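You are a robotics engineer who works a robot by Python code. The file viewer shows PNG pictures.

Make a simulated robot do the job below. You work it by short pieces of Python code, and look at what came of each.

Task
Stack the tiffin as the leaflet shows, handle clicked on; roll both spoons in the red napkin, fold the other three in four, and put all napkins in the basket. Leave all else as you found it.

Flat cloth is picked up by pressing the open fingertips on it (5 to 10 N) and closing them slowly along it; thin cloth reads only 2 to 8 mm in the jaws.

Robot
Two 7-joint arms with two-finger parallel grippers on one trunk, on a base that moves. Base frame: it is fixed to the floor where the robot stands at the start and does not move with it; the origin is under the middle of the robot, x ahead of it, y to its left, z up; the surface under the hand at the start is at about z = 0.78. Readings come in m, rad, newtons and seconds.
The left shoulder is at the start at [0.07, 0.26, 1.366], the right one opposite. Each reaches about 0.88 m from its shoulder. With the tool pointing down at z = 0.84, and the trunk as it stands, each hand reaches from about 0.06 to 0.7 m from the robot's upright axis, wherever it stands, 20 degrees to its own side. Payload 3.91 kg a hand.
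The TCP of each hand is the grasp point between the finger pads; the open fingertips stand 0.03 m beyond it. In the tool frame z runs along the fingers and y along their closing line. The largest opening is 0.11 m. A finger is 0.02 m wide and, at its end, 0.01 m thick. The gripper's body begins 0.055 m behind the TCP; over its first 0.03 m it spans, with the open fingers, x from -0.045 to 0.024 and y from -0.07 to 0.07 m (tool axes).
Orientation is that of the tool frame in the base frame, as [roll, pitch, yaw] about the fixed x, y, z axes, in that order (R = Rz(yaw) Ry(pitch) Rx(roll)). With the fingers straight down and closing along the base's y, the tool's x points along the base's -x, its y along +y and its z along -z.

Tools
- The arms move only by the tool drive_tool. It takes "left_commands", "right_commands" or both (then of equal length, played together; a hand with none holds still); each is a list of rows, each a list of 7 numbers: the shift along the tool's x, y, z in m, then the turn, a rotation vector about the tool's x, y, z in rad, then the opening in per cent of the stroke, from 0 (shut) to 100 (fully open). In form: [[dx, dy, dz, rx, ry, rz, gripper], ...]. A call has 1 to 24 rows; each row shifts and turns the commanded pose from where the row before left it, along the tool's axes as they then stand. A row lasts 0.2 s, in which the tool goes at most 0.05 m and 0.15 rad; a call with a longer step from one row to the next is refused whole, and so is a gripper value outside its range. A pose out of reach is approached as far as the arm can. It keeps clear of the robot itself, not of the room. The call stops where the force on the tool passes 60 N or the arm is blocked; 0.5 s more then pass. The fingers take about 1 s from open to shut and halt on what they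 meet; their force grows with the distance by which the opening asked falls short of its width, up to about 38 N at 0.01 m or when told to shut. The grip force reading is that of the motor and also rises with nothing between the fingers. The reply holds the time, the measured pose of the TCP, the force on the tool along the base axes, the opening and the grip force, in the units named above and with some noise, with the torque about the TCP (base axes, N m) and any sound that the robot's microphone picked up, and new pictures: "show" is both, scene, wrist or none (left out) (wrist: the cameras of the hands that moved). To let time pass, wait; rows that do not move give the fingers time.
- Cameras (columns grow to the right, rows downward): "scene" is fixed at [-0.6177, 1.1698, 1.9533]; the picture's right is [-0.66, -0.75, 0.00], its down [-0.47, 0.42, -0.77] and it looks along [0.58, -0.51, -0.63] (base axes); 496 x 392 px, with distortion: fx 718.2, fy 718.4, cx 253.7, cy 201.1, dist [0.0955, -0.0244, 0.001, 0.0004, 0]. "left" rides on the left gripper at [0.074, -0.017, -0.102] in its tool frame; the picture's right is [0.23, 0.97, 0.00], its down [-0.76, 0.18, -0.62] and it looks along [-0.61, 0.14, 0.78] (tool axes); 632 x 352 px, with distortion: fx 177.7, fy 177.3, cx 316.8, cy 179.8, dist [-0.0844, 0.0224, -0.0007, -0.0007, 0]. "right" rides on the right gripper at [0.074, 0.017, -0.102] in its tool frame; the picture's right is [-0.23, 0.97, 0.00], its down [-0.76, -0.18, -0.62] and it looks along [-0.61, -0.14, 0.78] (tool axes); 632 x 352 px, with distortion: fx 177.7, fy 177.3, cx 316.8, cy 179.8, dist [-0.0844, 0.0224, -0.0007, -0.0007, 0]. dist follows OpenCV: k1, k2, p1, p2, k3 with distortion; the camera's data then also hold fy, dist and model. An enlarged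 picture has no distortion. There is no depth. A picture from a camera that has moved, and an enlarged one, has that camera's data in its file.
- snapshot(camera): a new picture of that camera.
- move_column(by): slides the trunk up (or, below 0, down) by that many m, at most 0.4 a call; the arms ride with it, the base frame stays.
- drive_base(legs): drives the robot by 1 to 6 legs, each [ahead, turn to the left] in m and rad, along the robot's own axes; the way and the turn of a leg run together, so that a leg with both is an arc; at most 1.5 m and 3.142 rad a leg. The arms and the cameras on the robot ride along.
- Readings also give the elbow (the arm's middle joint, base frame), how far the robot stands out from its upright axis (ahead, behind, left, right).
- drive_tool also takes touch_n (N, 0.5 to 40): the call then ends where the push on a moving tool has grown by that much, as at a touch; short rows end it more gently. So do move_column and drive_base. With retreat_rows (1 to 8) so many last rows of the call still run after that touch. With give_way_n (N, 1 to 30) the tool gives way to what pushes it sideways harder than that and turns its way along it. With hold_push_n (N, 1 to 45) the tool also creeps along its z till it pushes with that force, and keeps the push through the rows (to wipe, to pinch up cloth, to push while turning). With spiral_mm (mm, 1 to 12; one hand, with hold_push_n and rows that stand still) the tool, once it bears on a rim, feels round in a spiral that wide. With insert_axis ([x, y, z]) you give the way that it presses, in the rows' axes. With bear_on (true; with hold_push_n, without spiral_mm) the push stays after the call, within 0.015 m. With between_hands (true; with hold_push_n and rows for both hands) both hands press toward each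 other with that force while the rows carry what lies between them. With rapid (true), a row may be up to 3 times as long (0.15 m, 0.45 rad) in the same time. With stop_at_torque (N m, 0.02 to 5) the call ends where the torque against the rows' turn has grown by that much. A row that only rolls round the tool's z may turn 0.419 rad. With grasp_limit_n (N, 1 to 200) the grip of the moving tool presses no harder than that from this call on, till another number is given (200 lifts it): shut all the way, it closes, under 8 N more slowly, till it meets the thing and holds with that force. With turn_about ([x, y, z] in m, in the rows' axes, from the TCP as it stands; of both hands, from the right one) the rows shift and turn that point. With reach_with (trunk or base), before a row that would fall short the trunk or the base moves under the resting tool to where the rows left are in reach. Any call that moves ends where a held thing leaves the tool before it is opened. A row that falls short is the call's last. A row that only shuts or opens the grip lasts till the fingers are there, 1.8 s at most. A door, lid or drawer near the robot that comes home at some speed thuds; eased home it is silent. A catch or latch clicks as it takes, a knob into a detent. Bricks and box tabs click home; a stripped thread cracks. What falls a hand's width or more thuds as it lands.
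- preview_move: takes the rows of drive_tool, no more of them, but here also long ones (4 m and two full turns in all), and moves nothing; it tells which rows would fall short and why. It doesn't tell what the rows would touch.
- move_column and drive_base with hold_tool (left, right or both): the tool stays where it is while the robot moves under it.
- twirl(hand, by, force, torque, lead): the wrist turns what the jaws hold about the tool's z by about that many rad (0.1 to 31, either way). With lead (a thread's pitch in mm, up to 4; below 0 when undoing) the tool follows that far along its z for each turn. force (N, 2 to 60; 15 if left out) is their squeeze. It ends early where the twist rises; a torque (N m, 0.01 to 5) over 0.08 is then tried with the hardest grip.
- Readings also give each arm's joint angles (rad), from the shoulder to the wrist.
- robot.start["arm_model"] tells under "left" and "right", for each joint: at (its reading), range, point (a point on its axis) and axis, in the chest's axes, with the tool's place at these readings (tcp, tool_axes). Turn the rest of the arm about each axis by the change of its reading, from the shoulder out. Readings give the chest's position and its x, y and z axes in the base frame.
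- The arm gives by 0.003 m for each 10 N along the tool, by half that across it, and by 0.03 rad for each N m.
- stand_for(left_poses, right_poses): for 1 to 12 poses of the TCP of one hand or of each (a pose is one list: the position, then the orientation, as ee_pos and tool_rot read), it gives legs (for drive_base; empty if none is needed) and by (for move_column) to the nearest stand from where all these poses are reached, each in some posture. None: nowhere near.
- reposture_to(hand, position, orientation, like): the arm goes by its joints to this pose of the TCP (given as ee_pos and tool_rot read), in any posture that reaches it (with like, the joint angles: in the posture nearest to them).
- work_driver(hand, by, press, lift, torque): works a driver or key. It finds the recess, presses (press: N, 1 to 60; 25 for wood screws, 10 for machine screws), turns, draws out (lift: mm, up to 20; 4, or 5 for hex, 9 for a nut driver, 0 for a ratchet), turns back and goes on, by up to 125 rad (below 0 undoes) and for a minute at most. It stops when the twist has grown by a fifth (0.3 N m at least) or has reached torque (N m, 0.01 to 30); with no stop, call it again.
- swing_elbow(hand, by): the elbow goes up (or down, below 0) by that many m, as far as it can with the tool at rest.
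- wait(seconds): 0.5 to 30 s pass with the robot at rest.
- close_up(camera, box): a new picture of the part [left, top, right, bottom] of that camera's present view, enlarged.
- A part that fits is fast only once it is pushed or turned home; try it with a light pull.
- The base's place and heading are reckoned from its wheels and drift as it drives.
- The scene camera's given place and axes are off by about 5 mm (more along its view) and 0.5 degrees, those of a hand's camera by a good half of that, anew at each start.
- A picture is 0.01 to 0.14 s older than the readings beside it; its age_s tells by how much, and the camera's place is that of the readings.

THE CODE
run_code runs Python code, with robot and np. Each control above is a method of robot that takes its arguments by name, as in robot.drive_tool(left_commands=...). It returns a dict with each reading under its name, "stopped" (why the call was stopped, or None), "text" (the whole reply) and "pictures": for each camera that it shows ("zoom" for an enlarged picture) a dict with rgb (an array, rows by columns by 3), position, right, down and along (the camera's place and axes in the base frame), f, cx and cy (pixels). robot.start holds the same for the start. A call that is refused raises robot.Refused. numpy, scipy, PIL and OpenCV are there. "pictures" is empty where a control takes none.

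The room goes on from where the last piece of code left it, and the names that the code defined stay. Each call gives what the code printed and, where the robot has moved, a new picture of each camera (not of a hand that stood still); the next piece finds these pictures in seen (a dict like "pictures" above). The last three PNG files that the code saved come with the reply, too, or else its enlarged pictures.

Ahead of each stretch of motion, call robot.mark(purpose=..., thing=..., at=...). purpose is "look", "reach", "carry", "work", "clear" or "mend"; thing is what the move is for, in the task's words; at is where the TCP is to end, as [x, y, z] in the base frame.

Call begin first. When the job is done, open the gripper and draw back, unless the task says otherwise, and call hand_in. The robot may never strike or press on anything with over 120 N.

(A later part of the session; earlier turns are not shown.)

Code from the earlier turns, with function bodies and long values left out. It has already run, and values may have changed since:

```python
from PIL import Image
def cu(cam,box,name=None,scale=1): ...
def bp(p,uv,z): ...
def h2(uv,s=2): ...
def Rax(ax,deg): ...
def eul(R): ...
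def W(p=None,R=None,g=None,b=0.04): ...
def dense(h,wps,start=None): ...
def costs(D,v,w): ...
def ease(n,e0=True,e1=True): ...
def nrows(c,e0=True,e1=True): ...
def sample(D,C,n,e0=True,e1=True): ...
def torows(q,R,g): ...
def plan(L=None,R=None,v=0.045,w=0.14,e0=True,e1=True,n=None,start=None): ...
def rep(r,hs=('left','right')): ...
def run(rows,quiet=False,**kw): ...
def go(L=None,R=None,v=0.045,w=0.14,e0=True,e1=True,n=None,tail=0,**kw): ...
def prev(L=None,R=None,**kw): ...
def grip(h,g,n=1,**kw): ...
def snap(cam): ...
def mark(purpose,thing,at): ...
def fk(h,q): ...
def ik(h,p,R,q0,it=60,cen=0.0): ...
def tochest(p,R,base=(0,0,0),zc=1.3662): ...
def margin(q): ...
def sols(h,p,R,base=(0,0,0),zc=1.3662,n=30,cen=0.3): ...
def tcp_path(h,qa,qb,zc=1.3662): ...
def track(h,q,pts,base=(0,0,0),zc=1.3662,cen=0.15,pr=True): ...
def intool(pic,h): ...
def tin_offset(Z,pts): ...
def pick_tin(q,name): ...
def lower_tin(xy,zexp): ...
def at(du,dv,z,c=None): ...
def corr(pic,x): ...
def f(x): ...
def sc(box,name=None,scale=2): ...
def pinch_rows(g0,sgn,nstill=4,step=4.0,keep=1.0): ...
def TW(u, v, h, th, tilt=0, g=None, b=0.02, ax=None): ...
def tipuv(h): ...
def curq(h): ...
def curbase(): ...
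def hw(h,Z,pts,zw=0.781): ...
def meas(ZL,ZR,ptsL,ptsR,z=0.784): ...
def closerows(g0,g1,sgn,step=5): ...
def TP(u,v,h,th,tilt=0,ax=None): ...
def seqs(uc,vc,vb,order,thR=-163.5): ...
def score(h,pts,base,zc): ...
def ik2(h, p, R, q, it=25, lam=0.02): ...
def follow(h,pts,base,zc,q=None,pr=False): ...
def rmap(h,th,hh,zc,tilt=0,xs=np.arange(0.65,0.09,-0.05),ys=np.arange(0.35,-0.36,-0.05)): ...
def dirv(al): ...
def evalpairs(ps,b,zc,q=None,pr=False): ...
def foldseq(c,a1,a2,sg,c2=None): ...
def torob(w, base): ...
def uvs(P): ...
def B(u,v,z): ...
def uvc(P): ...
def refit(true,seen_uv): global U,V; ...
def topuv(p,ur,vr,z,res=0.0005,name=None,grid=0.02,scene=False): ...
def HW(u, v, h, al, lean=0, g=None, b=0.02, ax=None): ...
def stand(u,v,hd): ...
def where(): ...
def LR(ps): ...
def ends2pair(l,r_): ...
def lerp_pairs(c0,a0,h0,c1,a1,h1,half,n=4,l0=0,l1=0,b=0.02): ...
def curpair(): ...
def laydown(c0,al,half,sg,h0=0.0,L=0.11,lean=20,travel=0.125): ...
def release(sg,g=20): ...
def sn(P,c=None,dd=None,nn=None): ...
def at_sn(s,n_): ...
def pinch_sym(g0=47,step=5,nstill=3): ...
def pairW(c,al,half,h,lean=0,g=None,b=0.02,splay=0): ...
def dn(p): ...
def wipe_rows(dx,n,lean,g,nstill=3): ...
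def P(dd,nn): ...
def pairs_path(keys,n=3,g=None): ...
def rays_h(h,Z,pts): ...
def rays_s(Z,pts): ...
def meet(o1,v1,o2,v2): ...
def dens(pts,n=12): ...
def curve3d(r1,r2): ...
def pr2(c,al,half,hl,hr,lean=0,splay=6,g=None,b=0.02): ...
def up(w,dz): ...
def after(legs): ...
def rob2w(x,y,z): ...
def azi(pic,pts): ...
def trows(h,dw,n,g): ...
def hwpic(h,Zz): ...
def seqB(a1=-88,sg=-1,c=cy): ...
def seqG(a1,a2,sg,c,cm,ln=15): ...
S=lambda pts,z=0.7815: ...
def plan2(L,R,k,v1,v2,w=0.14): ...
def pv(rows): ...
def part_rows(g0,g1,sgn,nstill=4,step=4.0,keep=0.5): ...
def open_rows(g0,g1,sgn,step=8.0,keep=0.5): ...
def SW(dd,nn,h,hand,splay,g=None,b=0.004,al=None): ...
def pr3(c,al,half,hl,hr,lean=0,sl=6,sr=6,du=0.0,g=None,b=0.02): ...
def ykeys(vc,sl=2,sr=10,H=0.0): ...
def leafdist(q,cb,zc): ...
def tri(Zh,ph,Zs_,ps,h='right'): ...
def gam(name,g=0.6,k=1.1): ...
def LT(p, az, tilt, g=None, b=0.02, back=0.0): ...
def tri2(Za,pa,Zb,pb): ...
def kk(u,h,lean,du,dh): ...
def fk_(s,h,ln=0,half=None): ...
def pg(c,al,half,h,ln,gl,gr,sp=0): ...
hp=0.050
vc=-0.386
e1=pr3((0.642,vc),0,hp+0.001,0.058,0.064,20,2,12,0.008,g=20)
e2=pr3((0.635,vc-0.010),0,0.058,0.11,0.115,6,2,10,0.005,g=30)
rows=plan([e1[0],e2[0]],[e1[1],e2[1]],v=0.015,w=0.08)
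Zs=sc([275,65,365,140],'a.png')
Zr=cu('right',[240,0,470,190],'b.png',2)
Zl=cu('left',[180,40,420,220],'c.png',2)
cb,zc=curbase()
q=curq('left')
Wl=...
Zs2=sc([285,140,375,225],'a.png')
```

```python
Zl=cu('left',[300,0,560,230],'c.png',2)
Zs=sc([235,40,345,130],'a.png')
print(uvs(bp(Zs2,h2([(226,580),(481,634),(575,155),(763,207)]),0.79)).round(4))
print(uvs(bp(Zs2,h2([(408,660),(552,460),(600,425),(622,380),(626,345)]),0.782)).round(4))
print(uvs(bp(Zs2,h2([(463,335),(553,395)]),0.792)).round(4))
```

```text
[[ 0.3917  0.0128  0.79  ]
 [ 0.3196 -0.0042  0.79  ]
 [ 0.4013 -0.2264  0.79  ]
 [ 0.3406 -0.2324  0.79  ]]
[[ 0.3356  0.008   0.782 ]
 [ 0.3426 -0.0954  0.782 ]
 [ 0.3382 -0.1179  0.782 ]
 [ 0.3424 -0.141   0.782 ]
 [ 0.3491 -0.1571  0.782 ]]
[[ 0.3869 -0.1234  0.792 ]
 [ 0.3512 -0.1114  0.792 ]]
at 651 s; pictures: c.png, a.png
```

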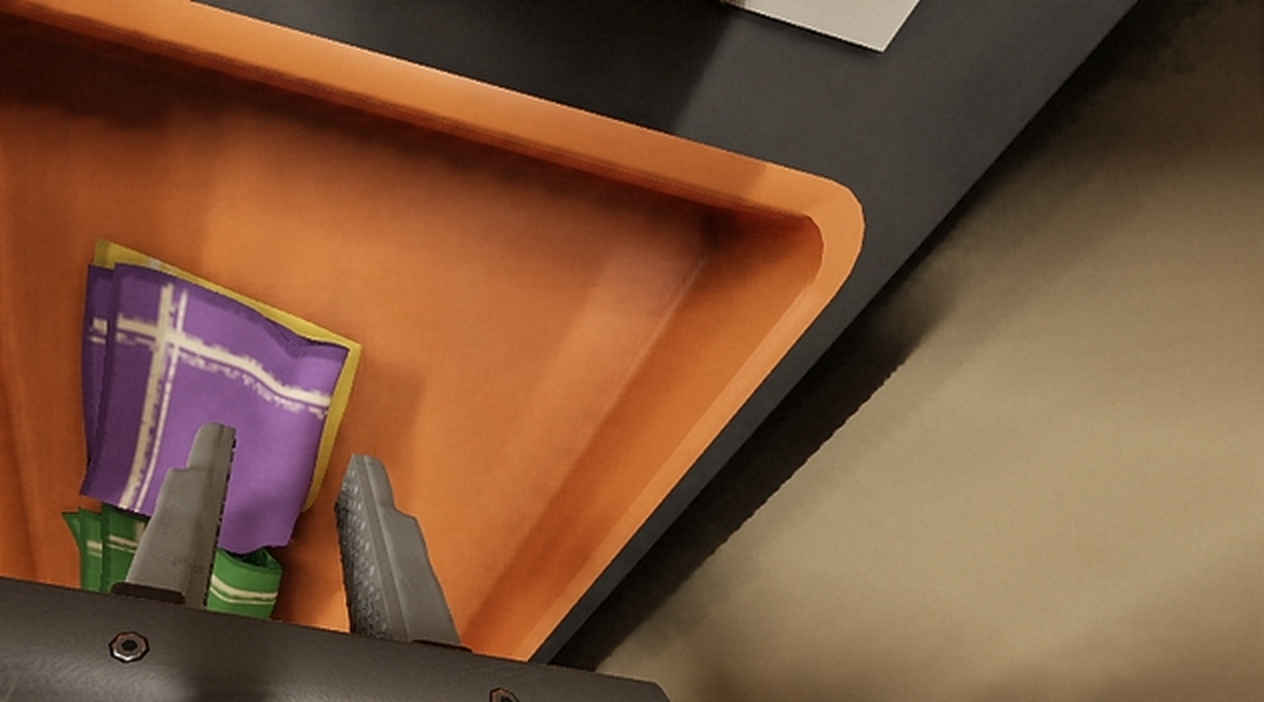

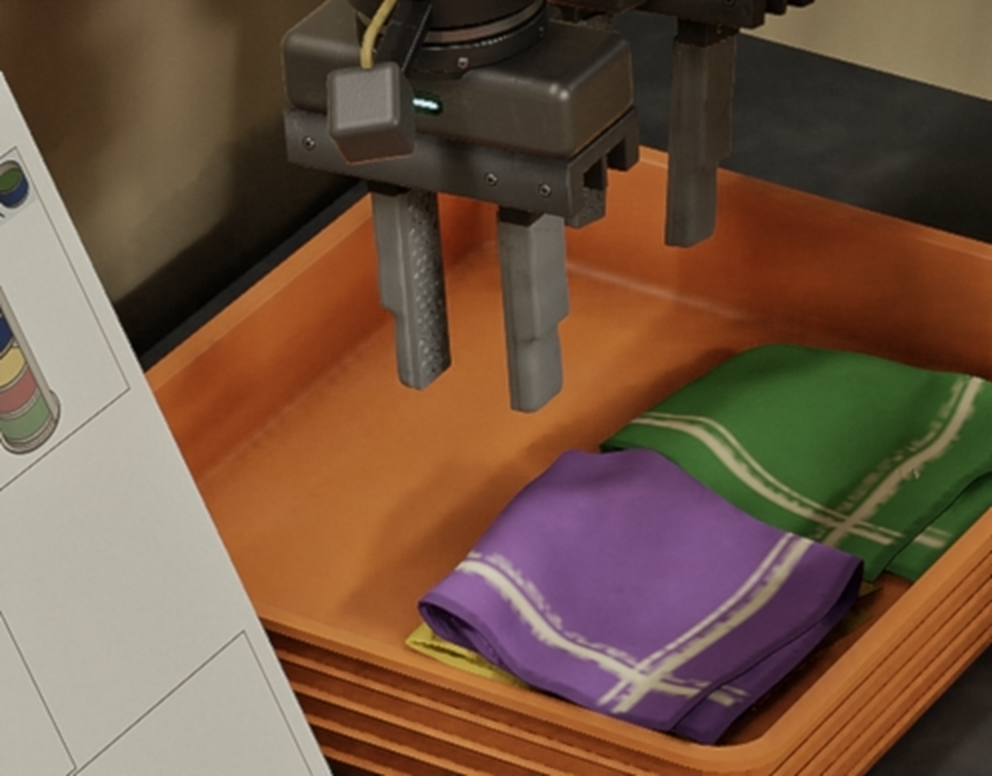

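```python
print('floor junction',hw('left',Zl,[(695,262),(600,400),(500,560)],0.787))
print('rim inner',hw('left',Zl,[(815,275),(700,420),(580,570),(780,210),(400,120)],0.84))
print('rim outer',hw('left',Zl,[(850,265),(720,430),(560,625)],0.84))
print('scene junction',uvs(bp(Zs,h2([(220,465),(340,350),(480,248),(650,290)]),0.787)).round(4))
print('scene rim',uvs(bp(Zs,h2([(160,375),(340,215)]),0.84)).round(4))
print('table far edge',hw('left',Zl,[(1130,10),(950,205),(760,420)],0.78))
```

```text
floor junction [[ 0.7677 -0.2643  0.787 ]
 [ 0.7667 -0.3215  0.787 ]
 [ 0.7704 -0.4204  0.787 ]]
rim inner [[ 0.7708 -0.2583  0.84  ]
 [ 0.7721 -0.3051  0.84  ]
 [ 0.7737 -0.3786  0.84  ]
 [ 0.7491 -0.2473  0.84  ]
 [ 0.6409 -0.2526  0.84  ]]
rim outer [[ 0.7777 -0.2539  0.84  ]
 [ 0.781  -0.3065  0.84  ]
 [ 0.7849 -0.4126  0.84  ]]
scene junction [[ 0.7753 -0.4037  0.787 ]
 [ 0.7815 -0.5006  0.787 ]
 [ 0.7762 -0.5984  0.787 ]
 [ 0.7045 -0.6045  0.787 ]]
scene rim [[ 0.7797 -0.3687  0.84  ]
 [ 0.7862 -0.5063  0.84  ]]
table far edge [[ 0.843  -0.1792  0.78  ]
 [ 0.8421 -0.2284  0.78  ]
 [ 0.8439 -0.3129  0.78  ]]
at 651 s; pictures: none, as the robot has not moved
```

```python
L=[HW(0.51,-0.325,0.11,90,g=45,b=0.04),HW(0.435,-0.225,0.085,88,g=62,b=0.04),HW(0.372,-0.135,0.05,86,g=66)]
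R=[HW(0.632,-0.438,0.07,-90,g=25,b=0.02),HW(0.624,-0.421,0.045,-90,g=25,b=0.006),HW(0.623,-0.420,0.016,-90,g=25)]
rows=plan(L,None,v=0.032,w=0.1); n=len(rows['left']); print(n)
rows['right']=plan(None,R,n=n)['right']
if pv(rows):
    mark('reach','red napkin with the spoons',L[-1]['p']); r=run(rows)
Zs=sc([275,65,365,140],'a.png')
Zl=cu('left',[200,30,440,230],'c.png',2); gam('c.png',0.7)
```

```text
14
14 rows; every row is in reach
t 654.2 stopped: None
  left [ 0.375  -0.0313  0.8611] th 103.3 zax [-0.001 -0.002 -1.   ] F [0.0, 0.8, 0.1] M [-0.09, -0.02, 0.01] w 0.0706 gf 0.0 q [1.265, 0.908, -2.185, 2.452, -1.096, -0.761, 1.37] el [0.383, 0.2, 1.205]
  right [ 0.6992 -0.2296  0.8257] th -72.5 zax [ 0.  0. -1.] F [0.0, 0.1, 0.2] M [-0.02, 0.01, -0.03] w 0.0274 gf 0.0 q [1.367, -0.229, -2.11, 1.105, -1.044, 0.031, 1.368] el [0.683, -0.433, 1.209]
  TEXT: left joints allow a turn about the tool's z of: [4.363, -1.571] | right joints allow a turn about the tool's z of: [1.92, -4.712] | stops so far: 1
at 654 s; pictures: scene, right, left, a.png, c.png
```

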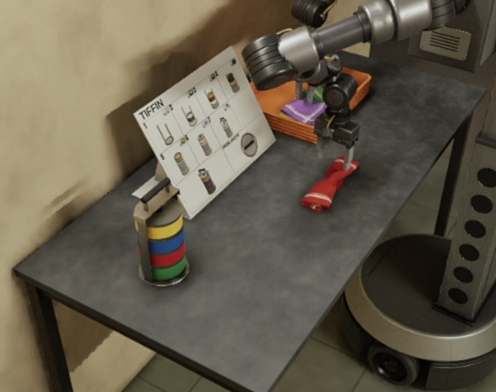

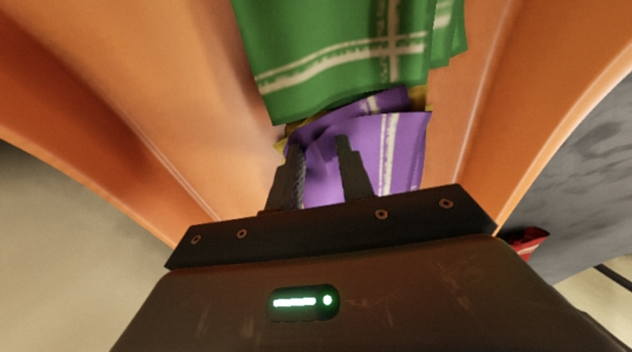

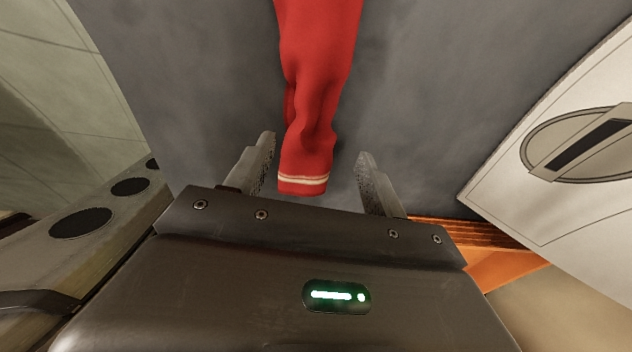

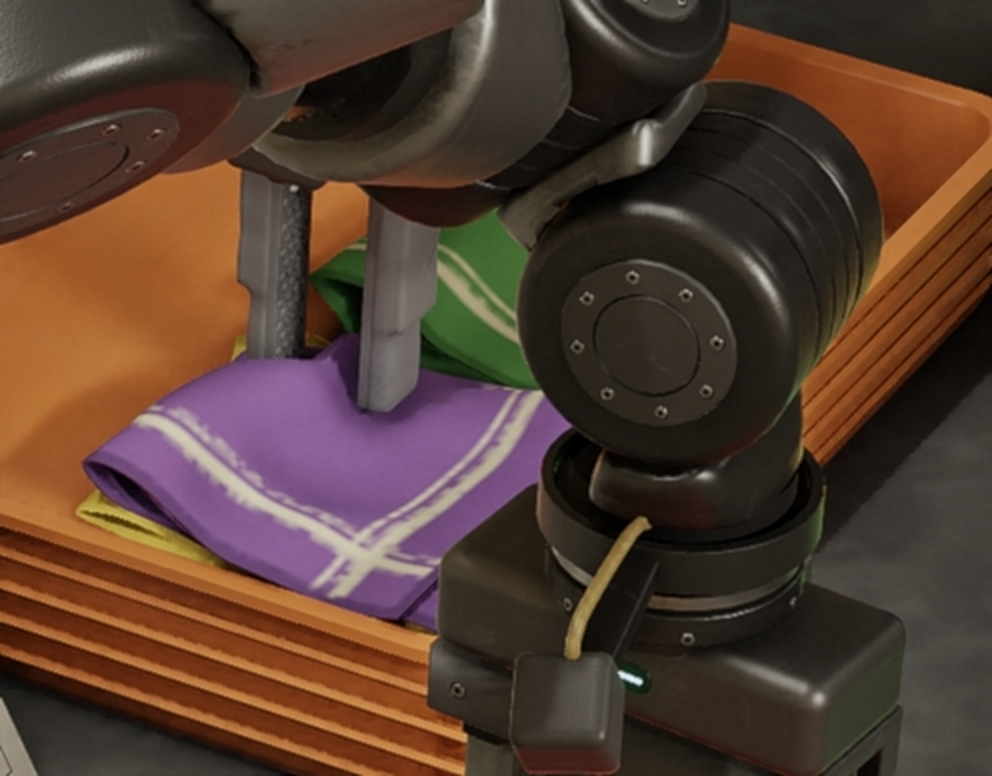

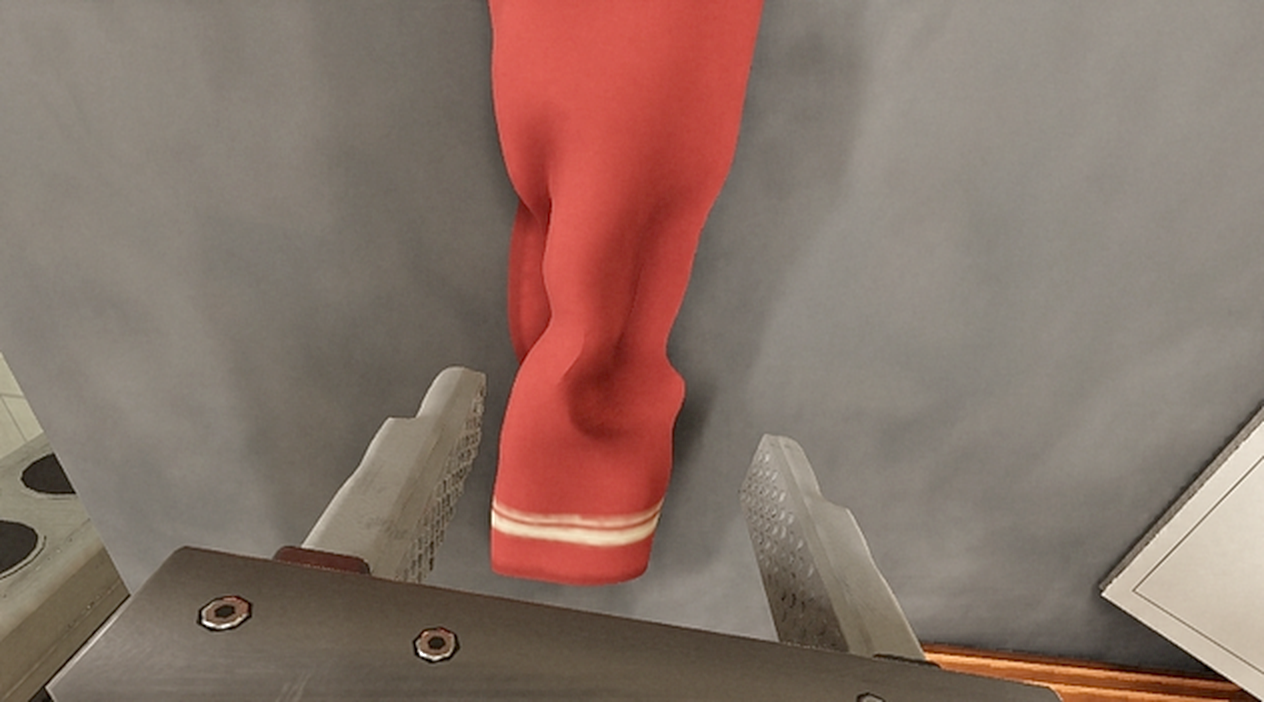

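```python
mark('work','purple napkin',HW(0.623,-0.420,0.010,-90)['p'])
r=run({'right':[[0,0,0.003,0,0,0,25],[0,0,0.002,0,0,0,25],[0,0,0.002,0,0,0,25]]},touch_n=4.0)
print(tipuv('right'))
print('near side',hw('left',Zl,[(492,60),(510,180),(548,215),(545,270),(550,320),(520,375),(492,520)],0.792))
print('far side',hw('left',Zl,[(757,30),(725,180),(690,270),(667,350),(685,385),(665,500)],0.792))
print('hem',hw('left',Zl,[(518,215),(509,280),(517,350)],0.782))
Zl5=cu('left',[260,65,350,140],'c.png',2); gam('c.png',0.7)
Zs2=sc([315,160,355,195],'a.png'); gam('a.png',0.7)
```

```text
t 655.7 stopped: stopped in row 3 (right hand): the force on the tool changed by as much as was asked; the commanded pose now lies on the row's line, as far along as the tool got
  right [ 0.6994 -0.2294  0.8216] th -72.5 zax [ 0.  0. -1.] F [0.2, 0.0, 1.3] M [-0.01, 0.03, -0.03] w 0.0274 gf 0.1 q [1.356, -0.234, -2.115, 1.091, -1.038, 0.031, 1.361] el [0.682, -0.432, 1.206]
  TEXT: right joints allow a turn about the tool's z of: [2.094, -4.712] | stops so far: 1 | stopped in row 3 (right hand): the force on the tool changed by as much as was asked; the commanded pose now lies on the row's line, as far along as the tool got
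[ 0.623  -0.4198  0.0116]
near side [[ 0.3296 -0.0647  0.792 ]
 [ 0.3348 -0.0879  0.792 ]
 [ 0.345  -0.0942  0.792 ]
 [ 0.3454 -0.108   0.792 ]
 [ 0.348  -0.1215  0.792 ]
 [ 0.3404 -0.1399  0.792 ]
 [ 0.3334 -0.1985  0.792 ]]
far side [[ 0.3877 -0.0498  0.792 ]
 [ 0.3887 -0.0789  0.792 ]
 [ 0.385  -0.1013  0.792 ]
 [ 0.3836 -0.1246  0.792 ]
 [ 0.3916 -0.1347  0.792 ]
 [ 0.3947 -0.1789  0.792 ]]
hem [[ 0.336  -0.0975  0.782 ]
 [ 0.3343 -0.1152  0.782 ]
 [ 0.3378 -0.1362  0.782 ]]
at 656 s; pictures: scene, right, c.png, a.png
```

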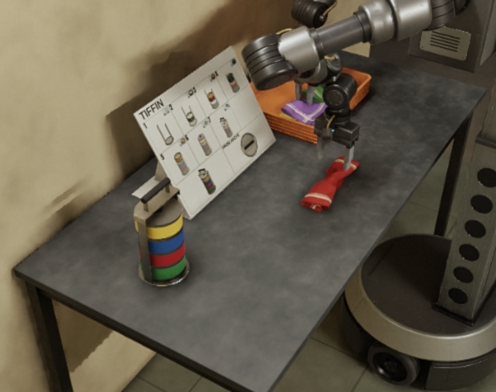

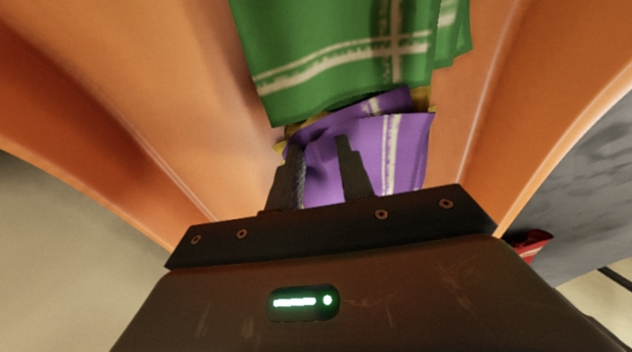

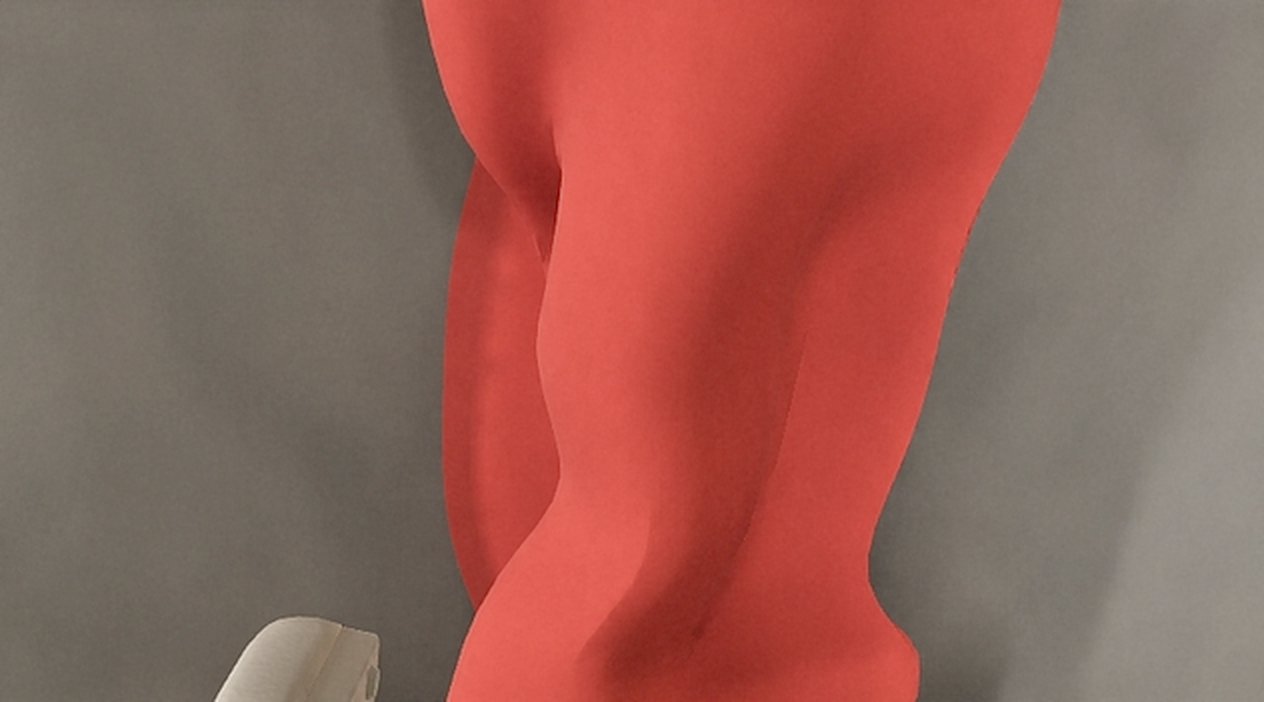

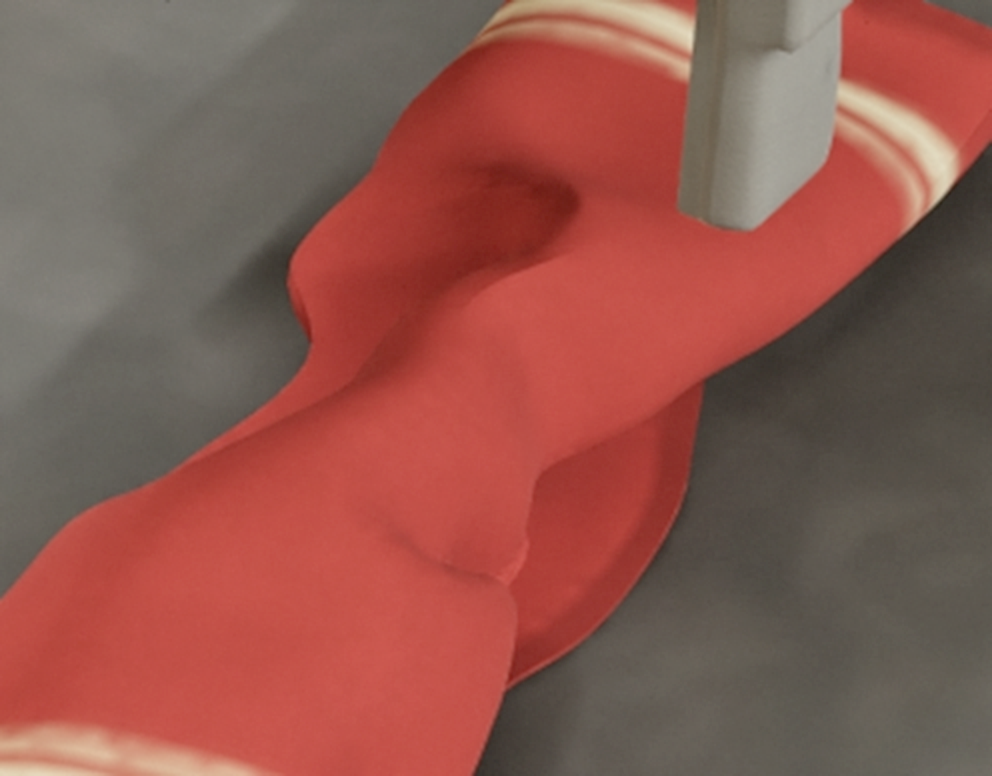

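```python
L=[HW(0.366,-0.116,0.03,92,g=58,b=0.008),HW(0.3655,-0.113,0.003,92.5,g=54)]
R=[HW(0.623,-0.420,0.06,-90,g=25,b=0.015),HW(0.60,-0.50,0.12,-90,g=60,b=0.04),HW(0.50,-0.70,0.15,-90,g=100)]
rows=plan(L,R,v=0.036,w=0.1)
if pv(rows):
    mark('reach','red napkin with the spoons',L[-1]['p']); r=run(rows,quiet=True)
    if not r['stopped']:
        r=run({'left':[[0,0,0,0,0,0,g_] for g_ in (48,43,38,33,28,24,20,16,12,8,0,0)]},grasp_limit_n=20)
Zs=sc([275,65,365,140],'a.png')
Zl=cu('left',[200,0,440,230],'c.png',2); gam('c.png',0.7)
Zs2=sc([285,140,375,225],'b.png')
print(tipuv('left'))
```

```text
13 rows; every row is in reach
t 668.0 stopped: None
  left [ 0.3634 -0.0124  0.813 ] th 109.5 zax [-0.002  0.001 -1.   ] F [0.1, 0.8, 0.7] M [-0.1, -0.02, 0.01] w 0.0166 gf 18.2 q [1.1, 1.011, -2.138, 2.286, -0.883, -0.787, 1.122] el [0.333, 0.211, 1.184]
  TEXT: left joints allow a turn about the tool's z of: [4.014, -1.745] | stops so far: 1
[ 0.366  -0.1132  0.003 ]
at 668 s; pictures: scene, right, left, a.png, c.png, b.png
```

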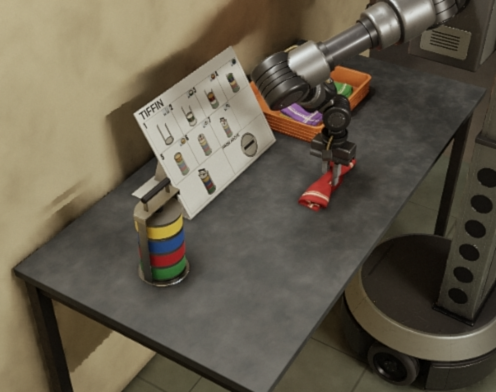

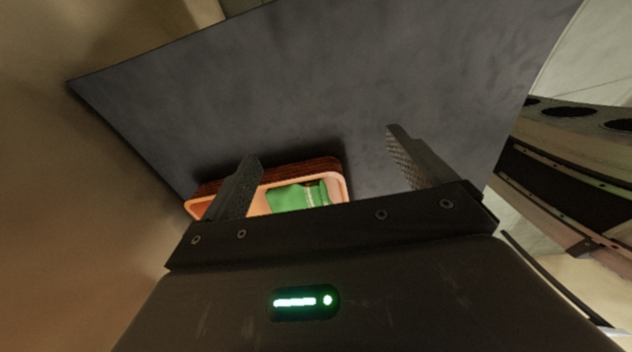

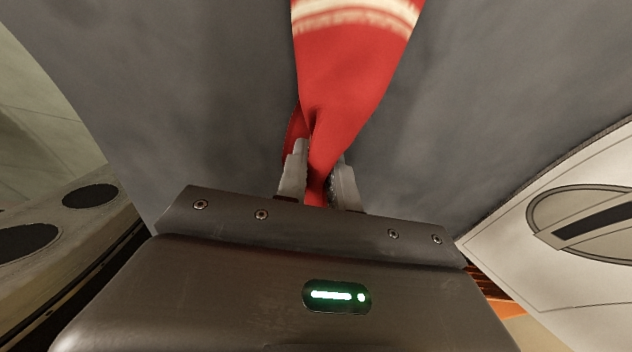

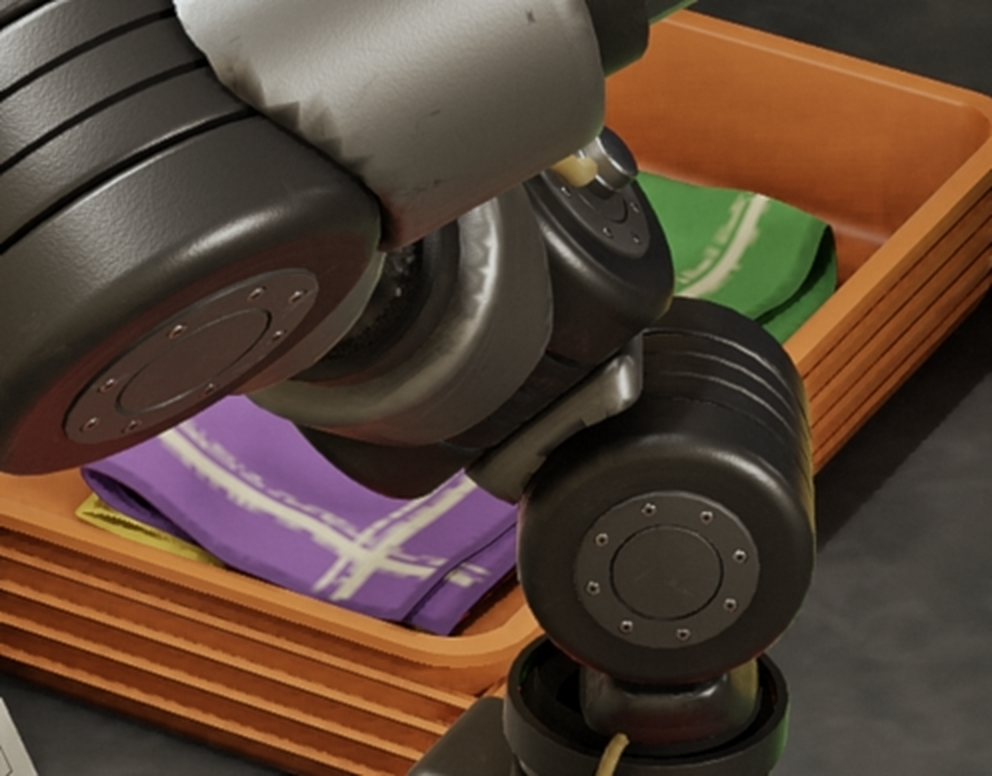

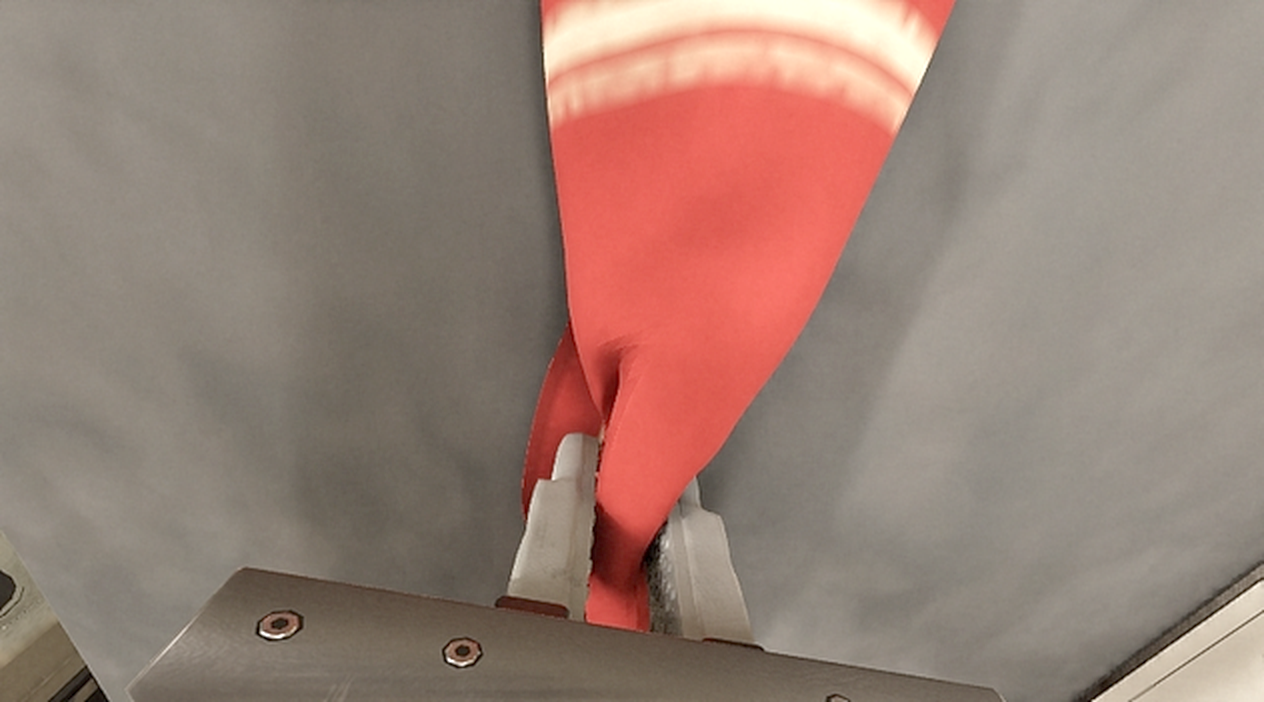

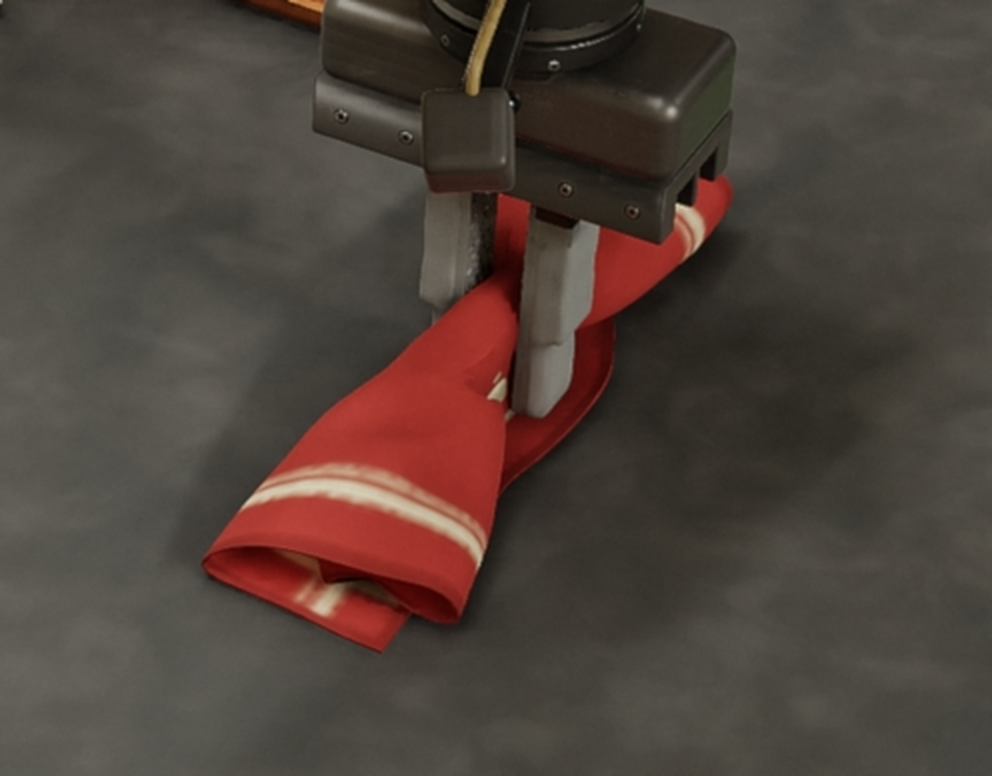

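```python
L=[HW(0.370,-0.116,0.03,92.5,g=0,b=0.01),HW(0.405,-0.20,0.06,92,g=0,b=0.03),HW(0.425,-0.32,0.09,91,g=0,b=0.03),HW(0.44,-0.415,0.112,90,g=0)]
rows=plan2(L,None,3,0.008,0.024)
if pv(rows):
    mark('carry','red napkin with the spoons',HW(0.715,-0.415,0.01,90)['p']); r=run(rows)
Zs=sc([300,60,400,150],'a.png')
Zl=cu('left',[200,0,440,230],'c.png',2); gam('c.png',0.7)
Zr=snap('right'); Image.fromarray(Zr['rgb']).resize((1264,704),Image.LANCZOS).save('b.png')
print(tipuv('left'))
```

```text
19 rows; every row is in reach
t 672.8 stopped: None
  left [ 0.5226 -0.2782  0.9225] th 107.5 zax [ 0.005 -0.003 -1.   ] F [0.0, 1.0, -0.8] M [-0.15, -0.03, 0.01] w 0.0166 gf 17.9 q [1.531, -0.042, -2.007, 2.187, -1.23, -0.283, 2.218] el [0.607, -0.076, 1.27]
  TEXT: left joints allow a turn about the tool's z of: [5.236, -0.698] | stops so far: 1
[ 0.4397 -0.4143  0.1125]
at 673 s; pictures: scene, left, a.png, c.png, b.png
```

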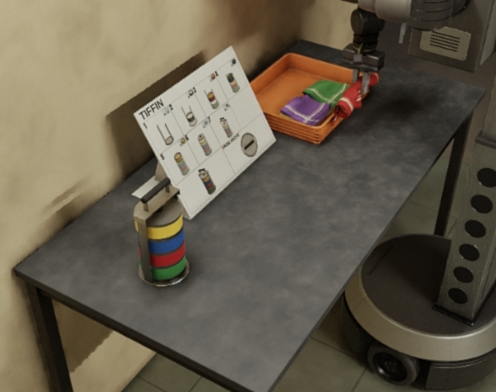

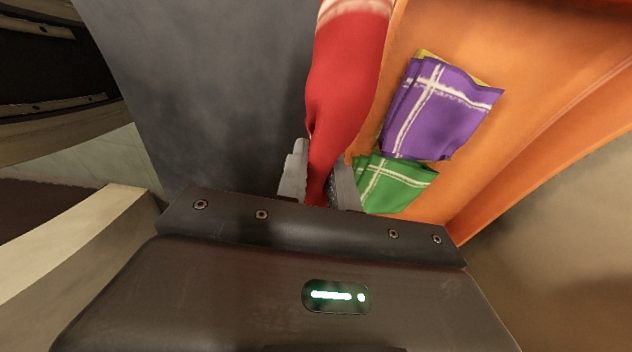

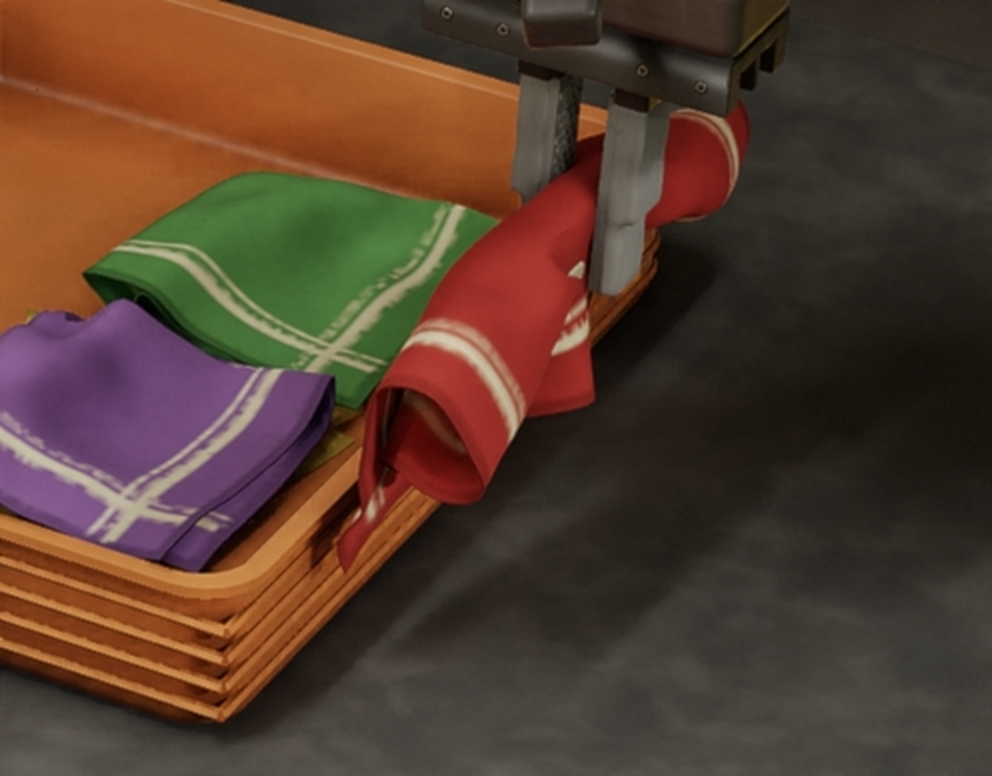

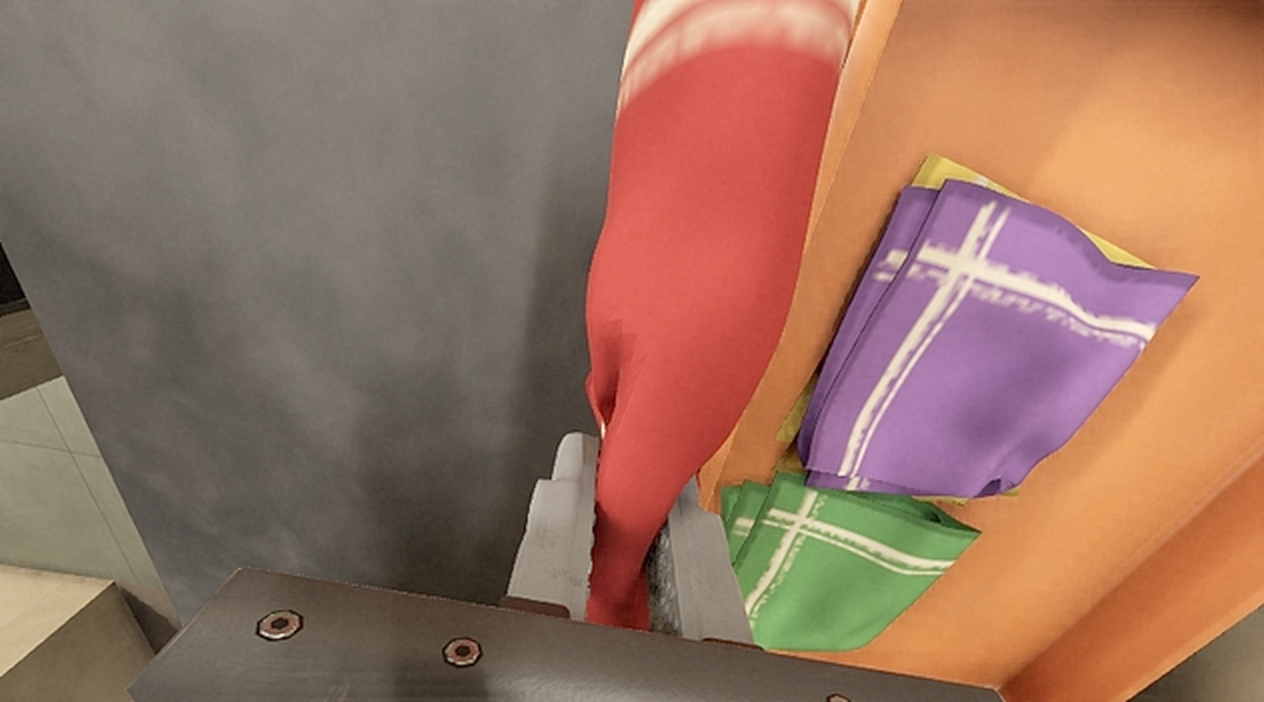

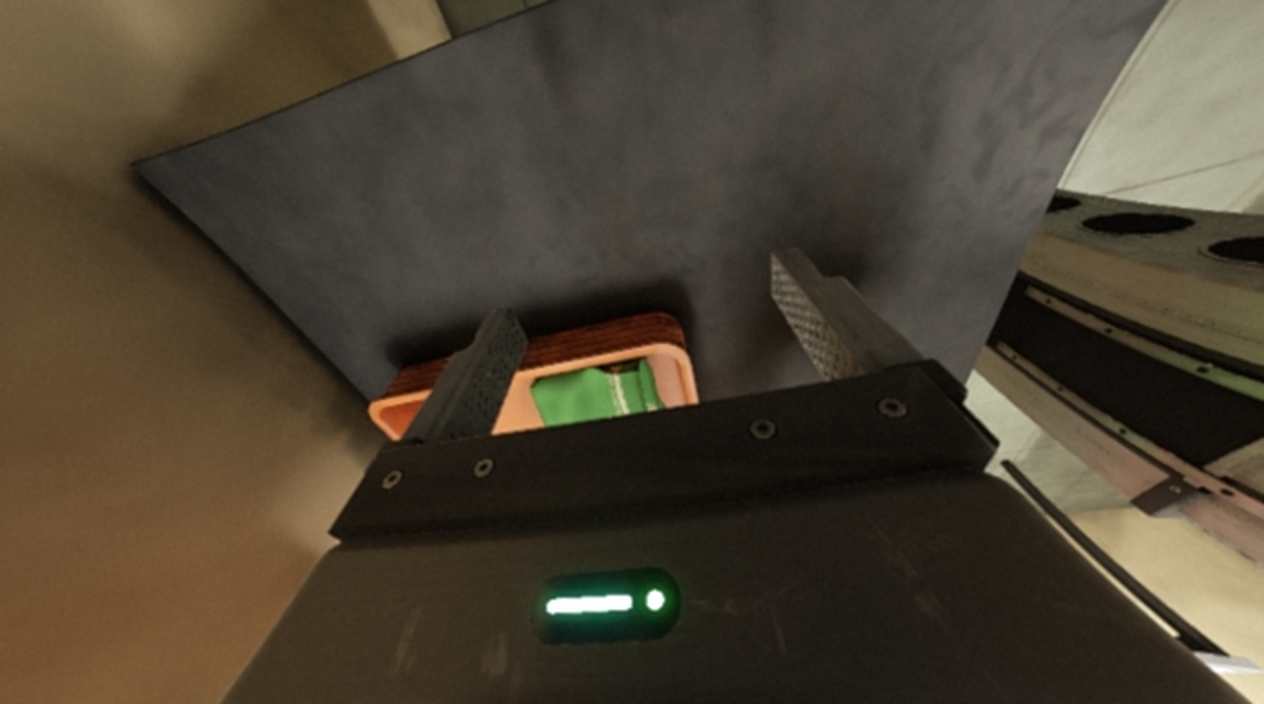

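```python
o,vv=rays_s(Zs,[(345,572),(470,505),(400,378),(595,405),(530,415),(745,110),(700,222)])
for v_,vq in zip(vv,(-0.305,-0.297,-0.29,-0.405,-0.37,-0.52,-0.49)):
    print([(o+v_*(vq+dv_-o[1])/v_[1]-[0,0,0.78]).round(3).tolist() for dv_ in (-0.01,0,0.01)])
print('finger tip check',[(o2+v2[0]*(-0.405-o2[1])/v2[0][1]-[0,0,0.78]).round(3) for o2,v2 in [rays_s(Zs,[(605,293)])]])
Zs3=sc([328,85,368,125],'a.png'); gam('a.png',0.65)
```

```text
[[0.469, -0.315, 0.04], [0.464, -0.305, 0.047], [0.46, -0.295, 0.054]]
[[0.423, -0.307, 0.086], [0.419, -0.297, 0.093], [0.414, -0.287, 0.099]]
[[0.449, -0.3, 0.129], [0.444, -0.29, 0.136], [0.44, -0.28, 0.142]]
[[0.427, -0.415, 0.067], [0.423, -0.405, 0.073], [0.419, -0.395, 0.08]]
[[0.435, -0.38, 0.078], [0.431, -0.37, 0.085], [0.427, -0.36, 0.091]]
[[0.43, -0.53, 0.126], [0.426, -0.52, 0.131], [0.422, -0.51, 0.137]]
[[0.43, -0.5, 0.096], [0.426, -0.49, 0.102], [0.422, -0.48, 0.108]]
finger tip check [array([ 0.424, -0.405,  0.117])]
at 673 s; pictures: a.png
```

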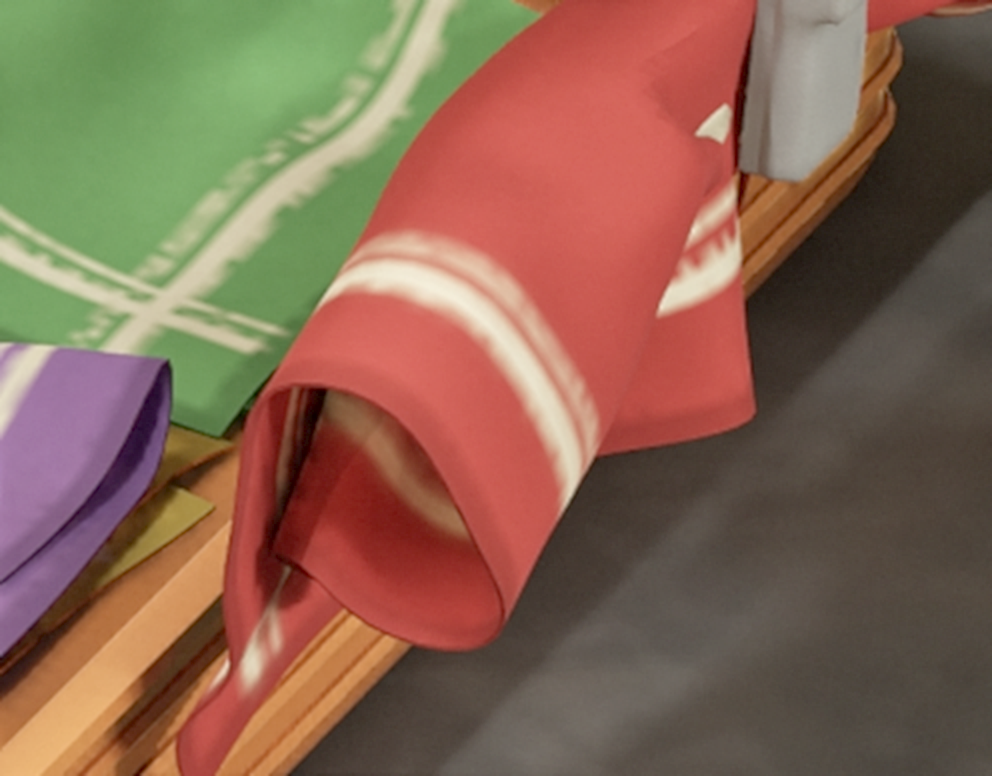

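```python
vr=-0.418
L=[HW(0.50,vr,0.116,90,0,0,0.02),HW(0.56,vr,0.109,90,-4,0,0.02),HW(0.60,vr,0.086,90,-9,0,0.015),HW(0.635,vr,0.069,90,-12,0,0.015),HW(0.675,vr,0.056,90,-12,0,0.012),HW(0.701,vr,0.036,90,-8,0,0.01),HW(0.723,vr,0.011,90,0,0)]
rows=plan2(L,None,4,0.022,0.013,w=0.06)
if pv(rows): r=run(rows)
Zs=sc([240,45,345,130],'a.png')
Zl=cu('left',[170,0,470,230],'c.png',2); gam('c.png',0.8)
print(tipuv('left'))
```

```text
22 rows; every row is in reach
t 677.7 stopped: None
  left [ 0.7942 -0.1985  0.8204] th 106.9 zax [ 0.     0.005 -1.   ] F [-0.1, 0.8, -0.2] M [-0.1, -0.04, 0.02] w 0.0166 gf 17.6 q [1.367, -0.159, -2.232, 0.78, -0.97, 0.265, 1.112] el [0.601, -0.12, 1.204]
  TEXT: left joints allow a turn about the tool's z of: [4.363, -4.363] | stops so far: 1
[ 0.7227 -0.4181  0.0104]
at 678 s; pictures: scene, left, a.png, c.png
```

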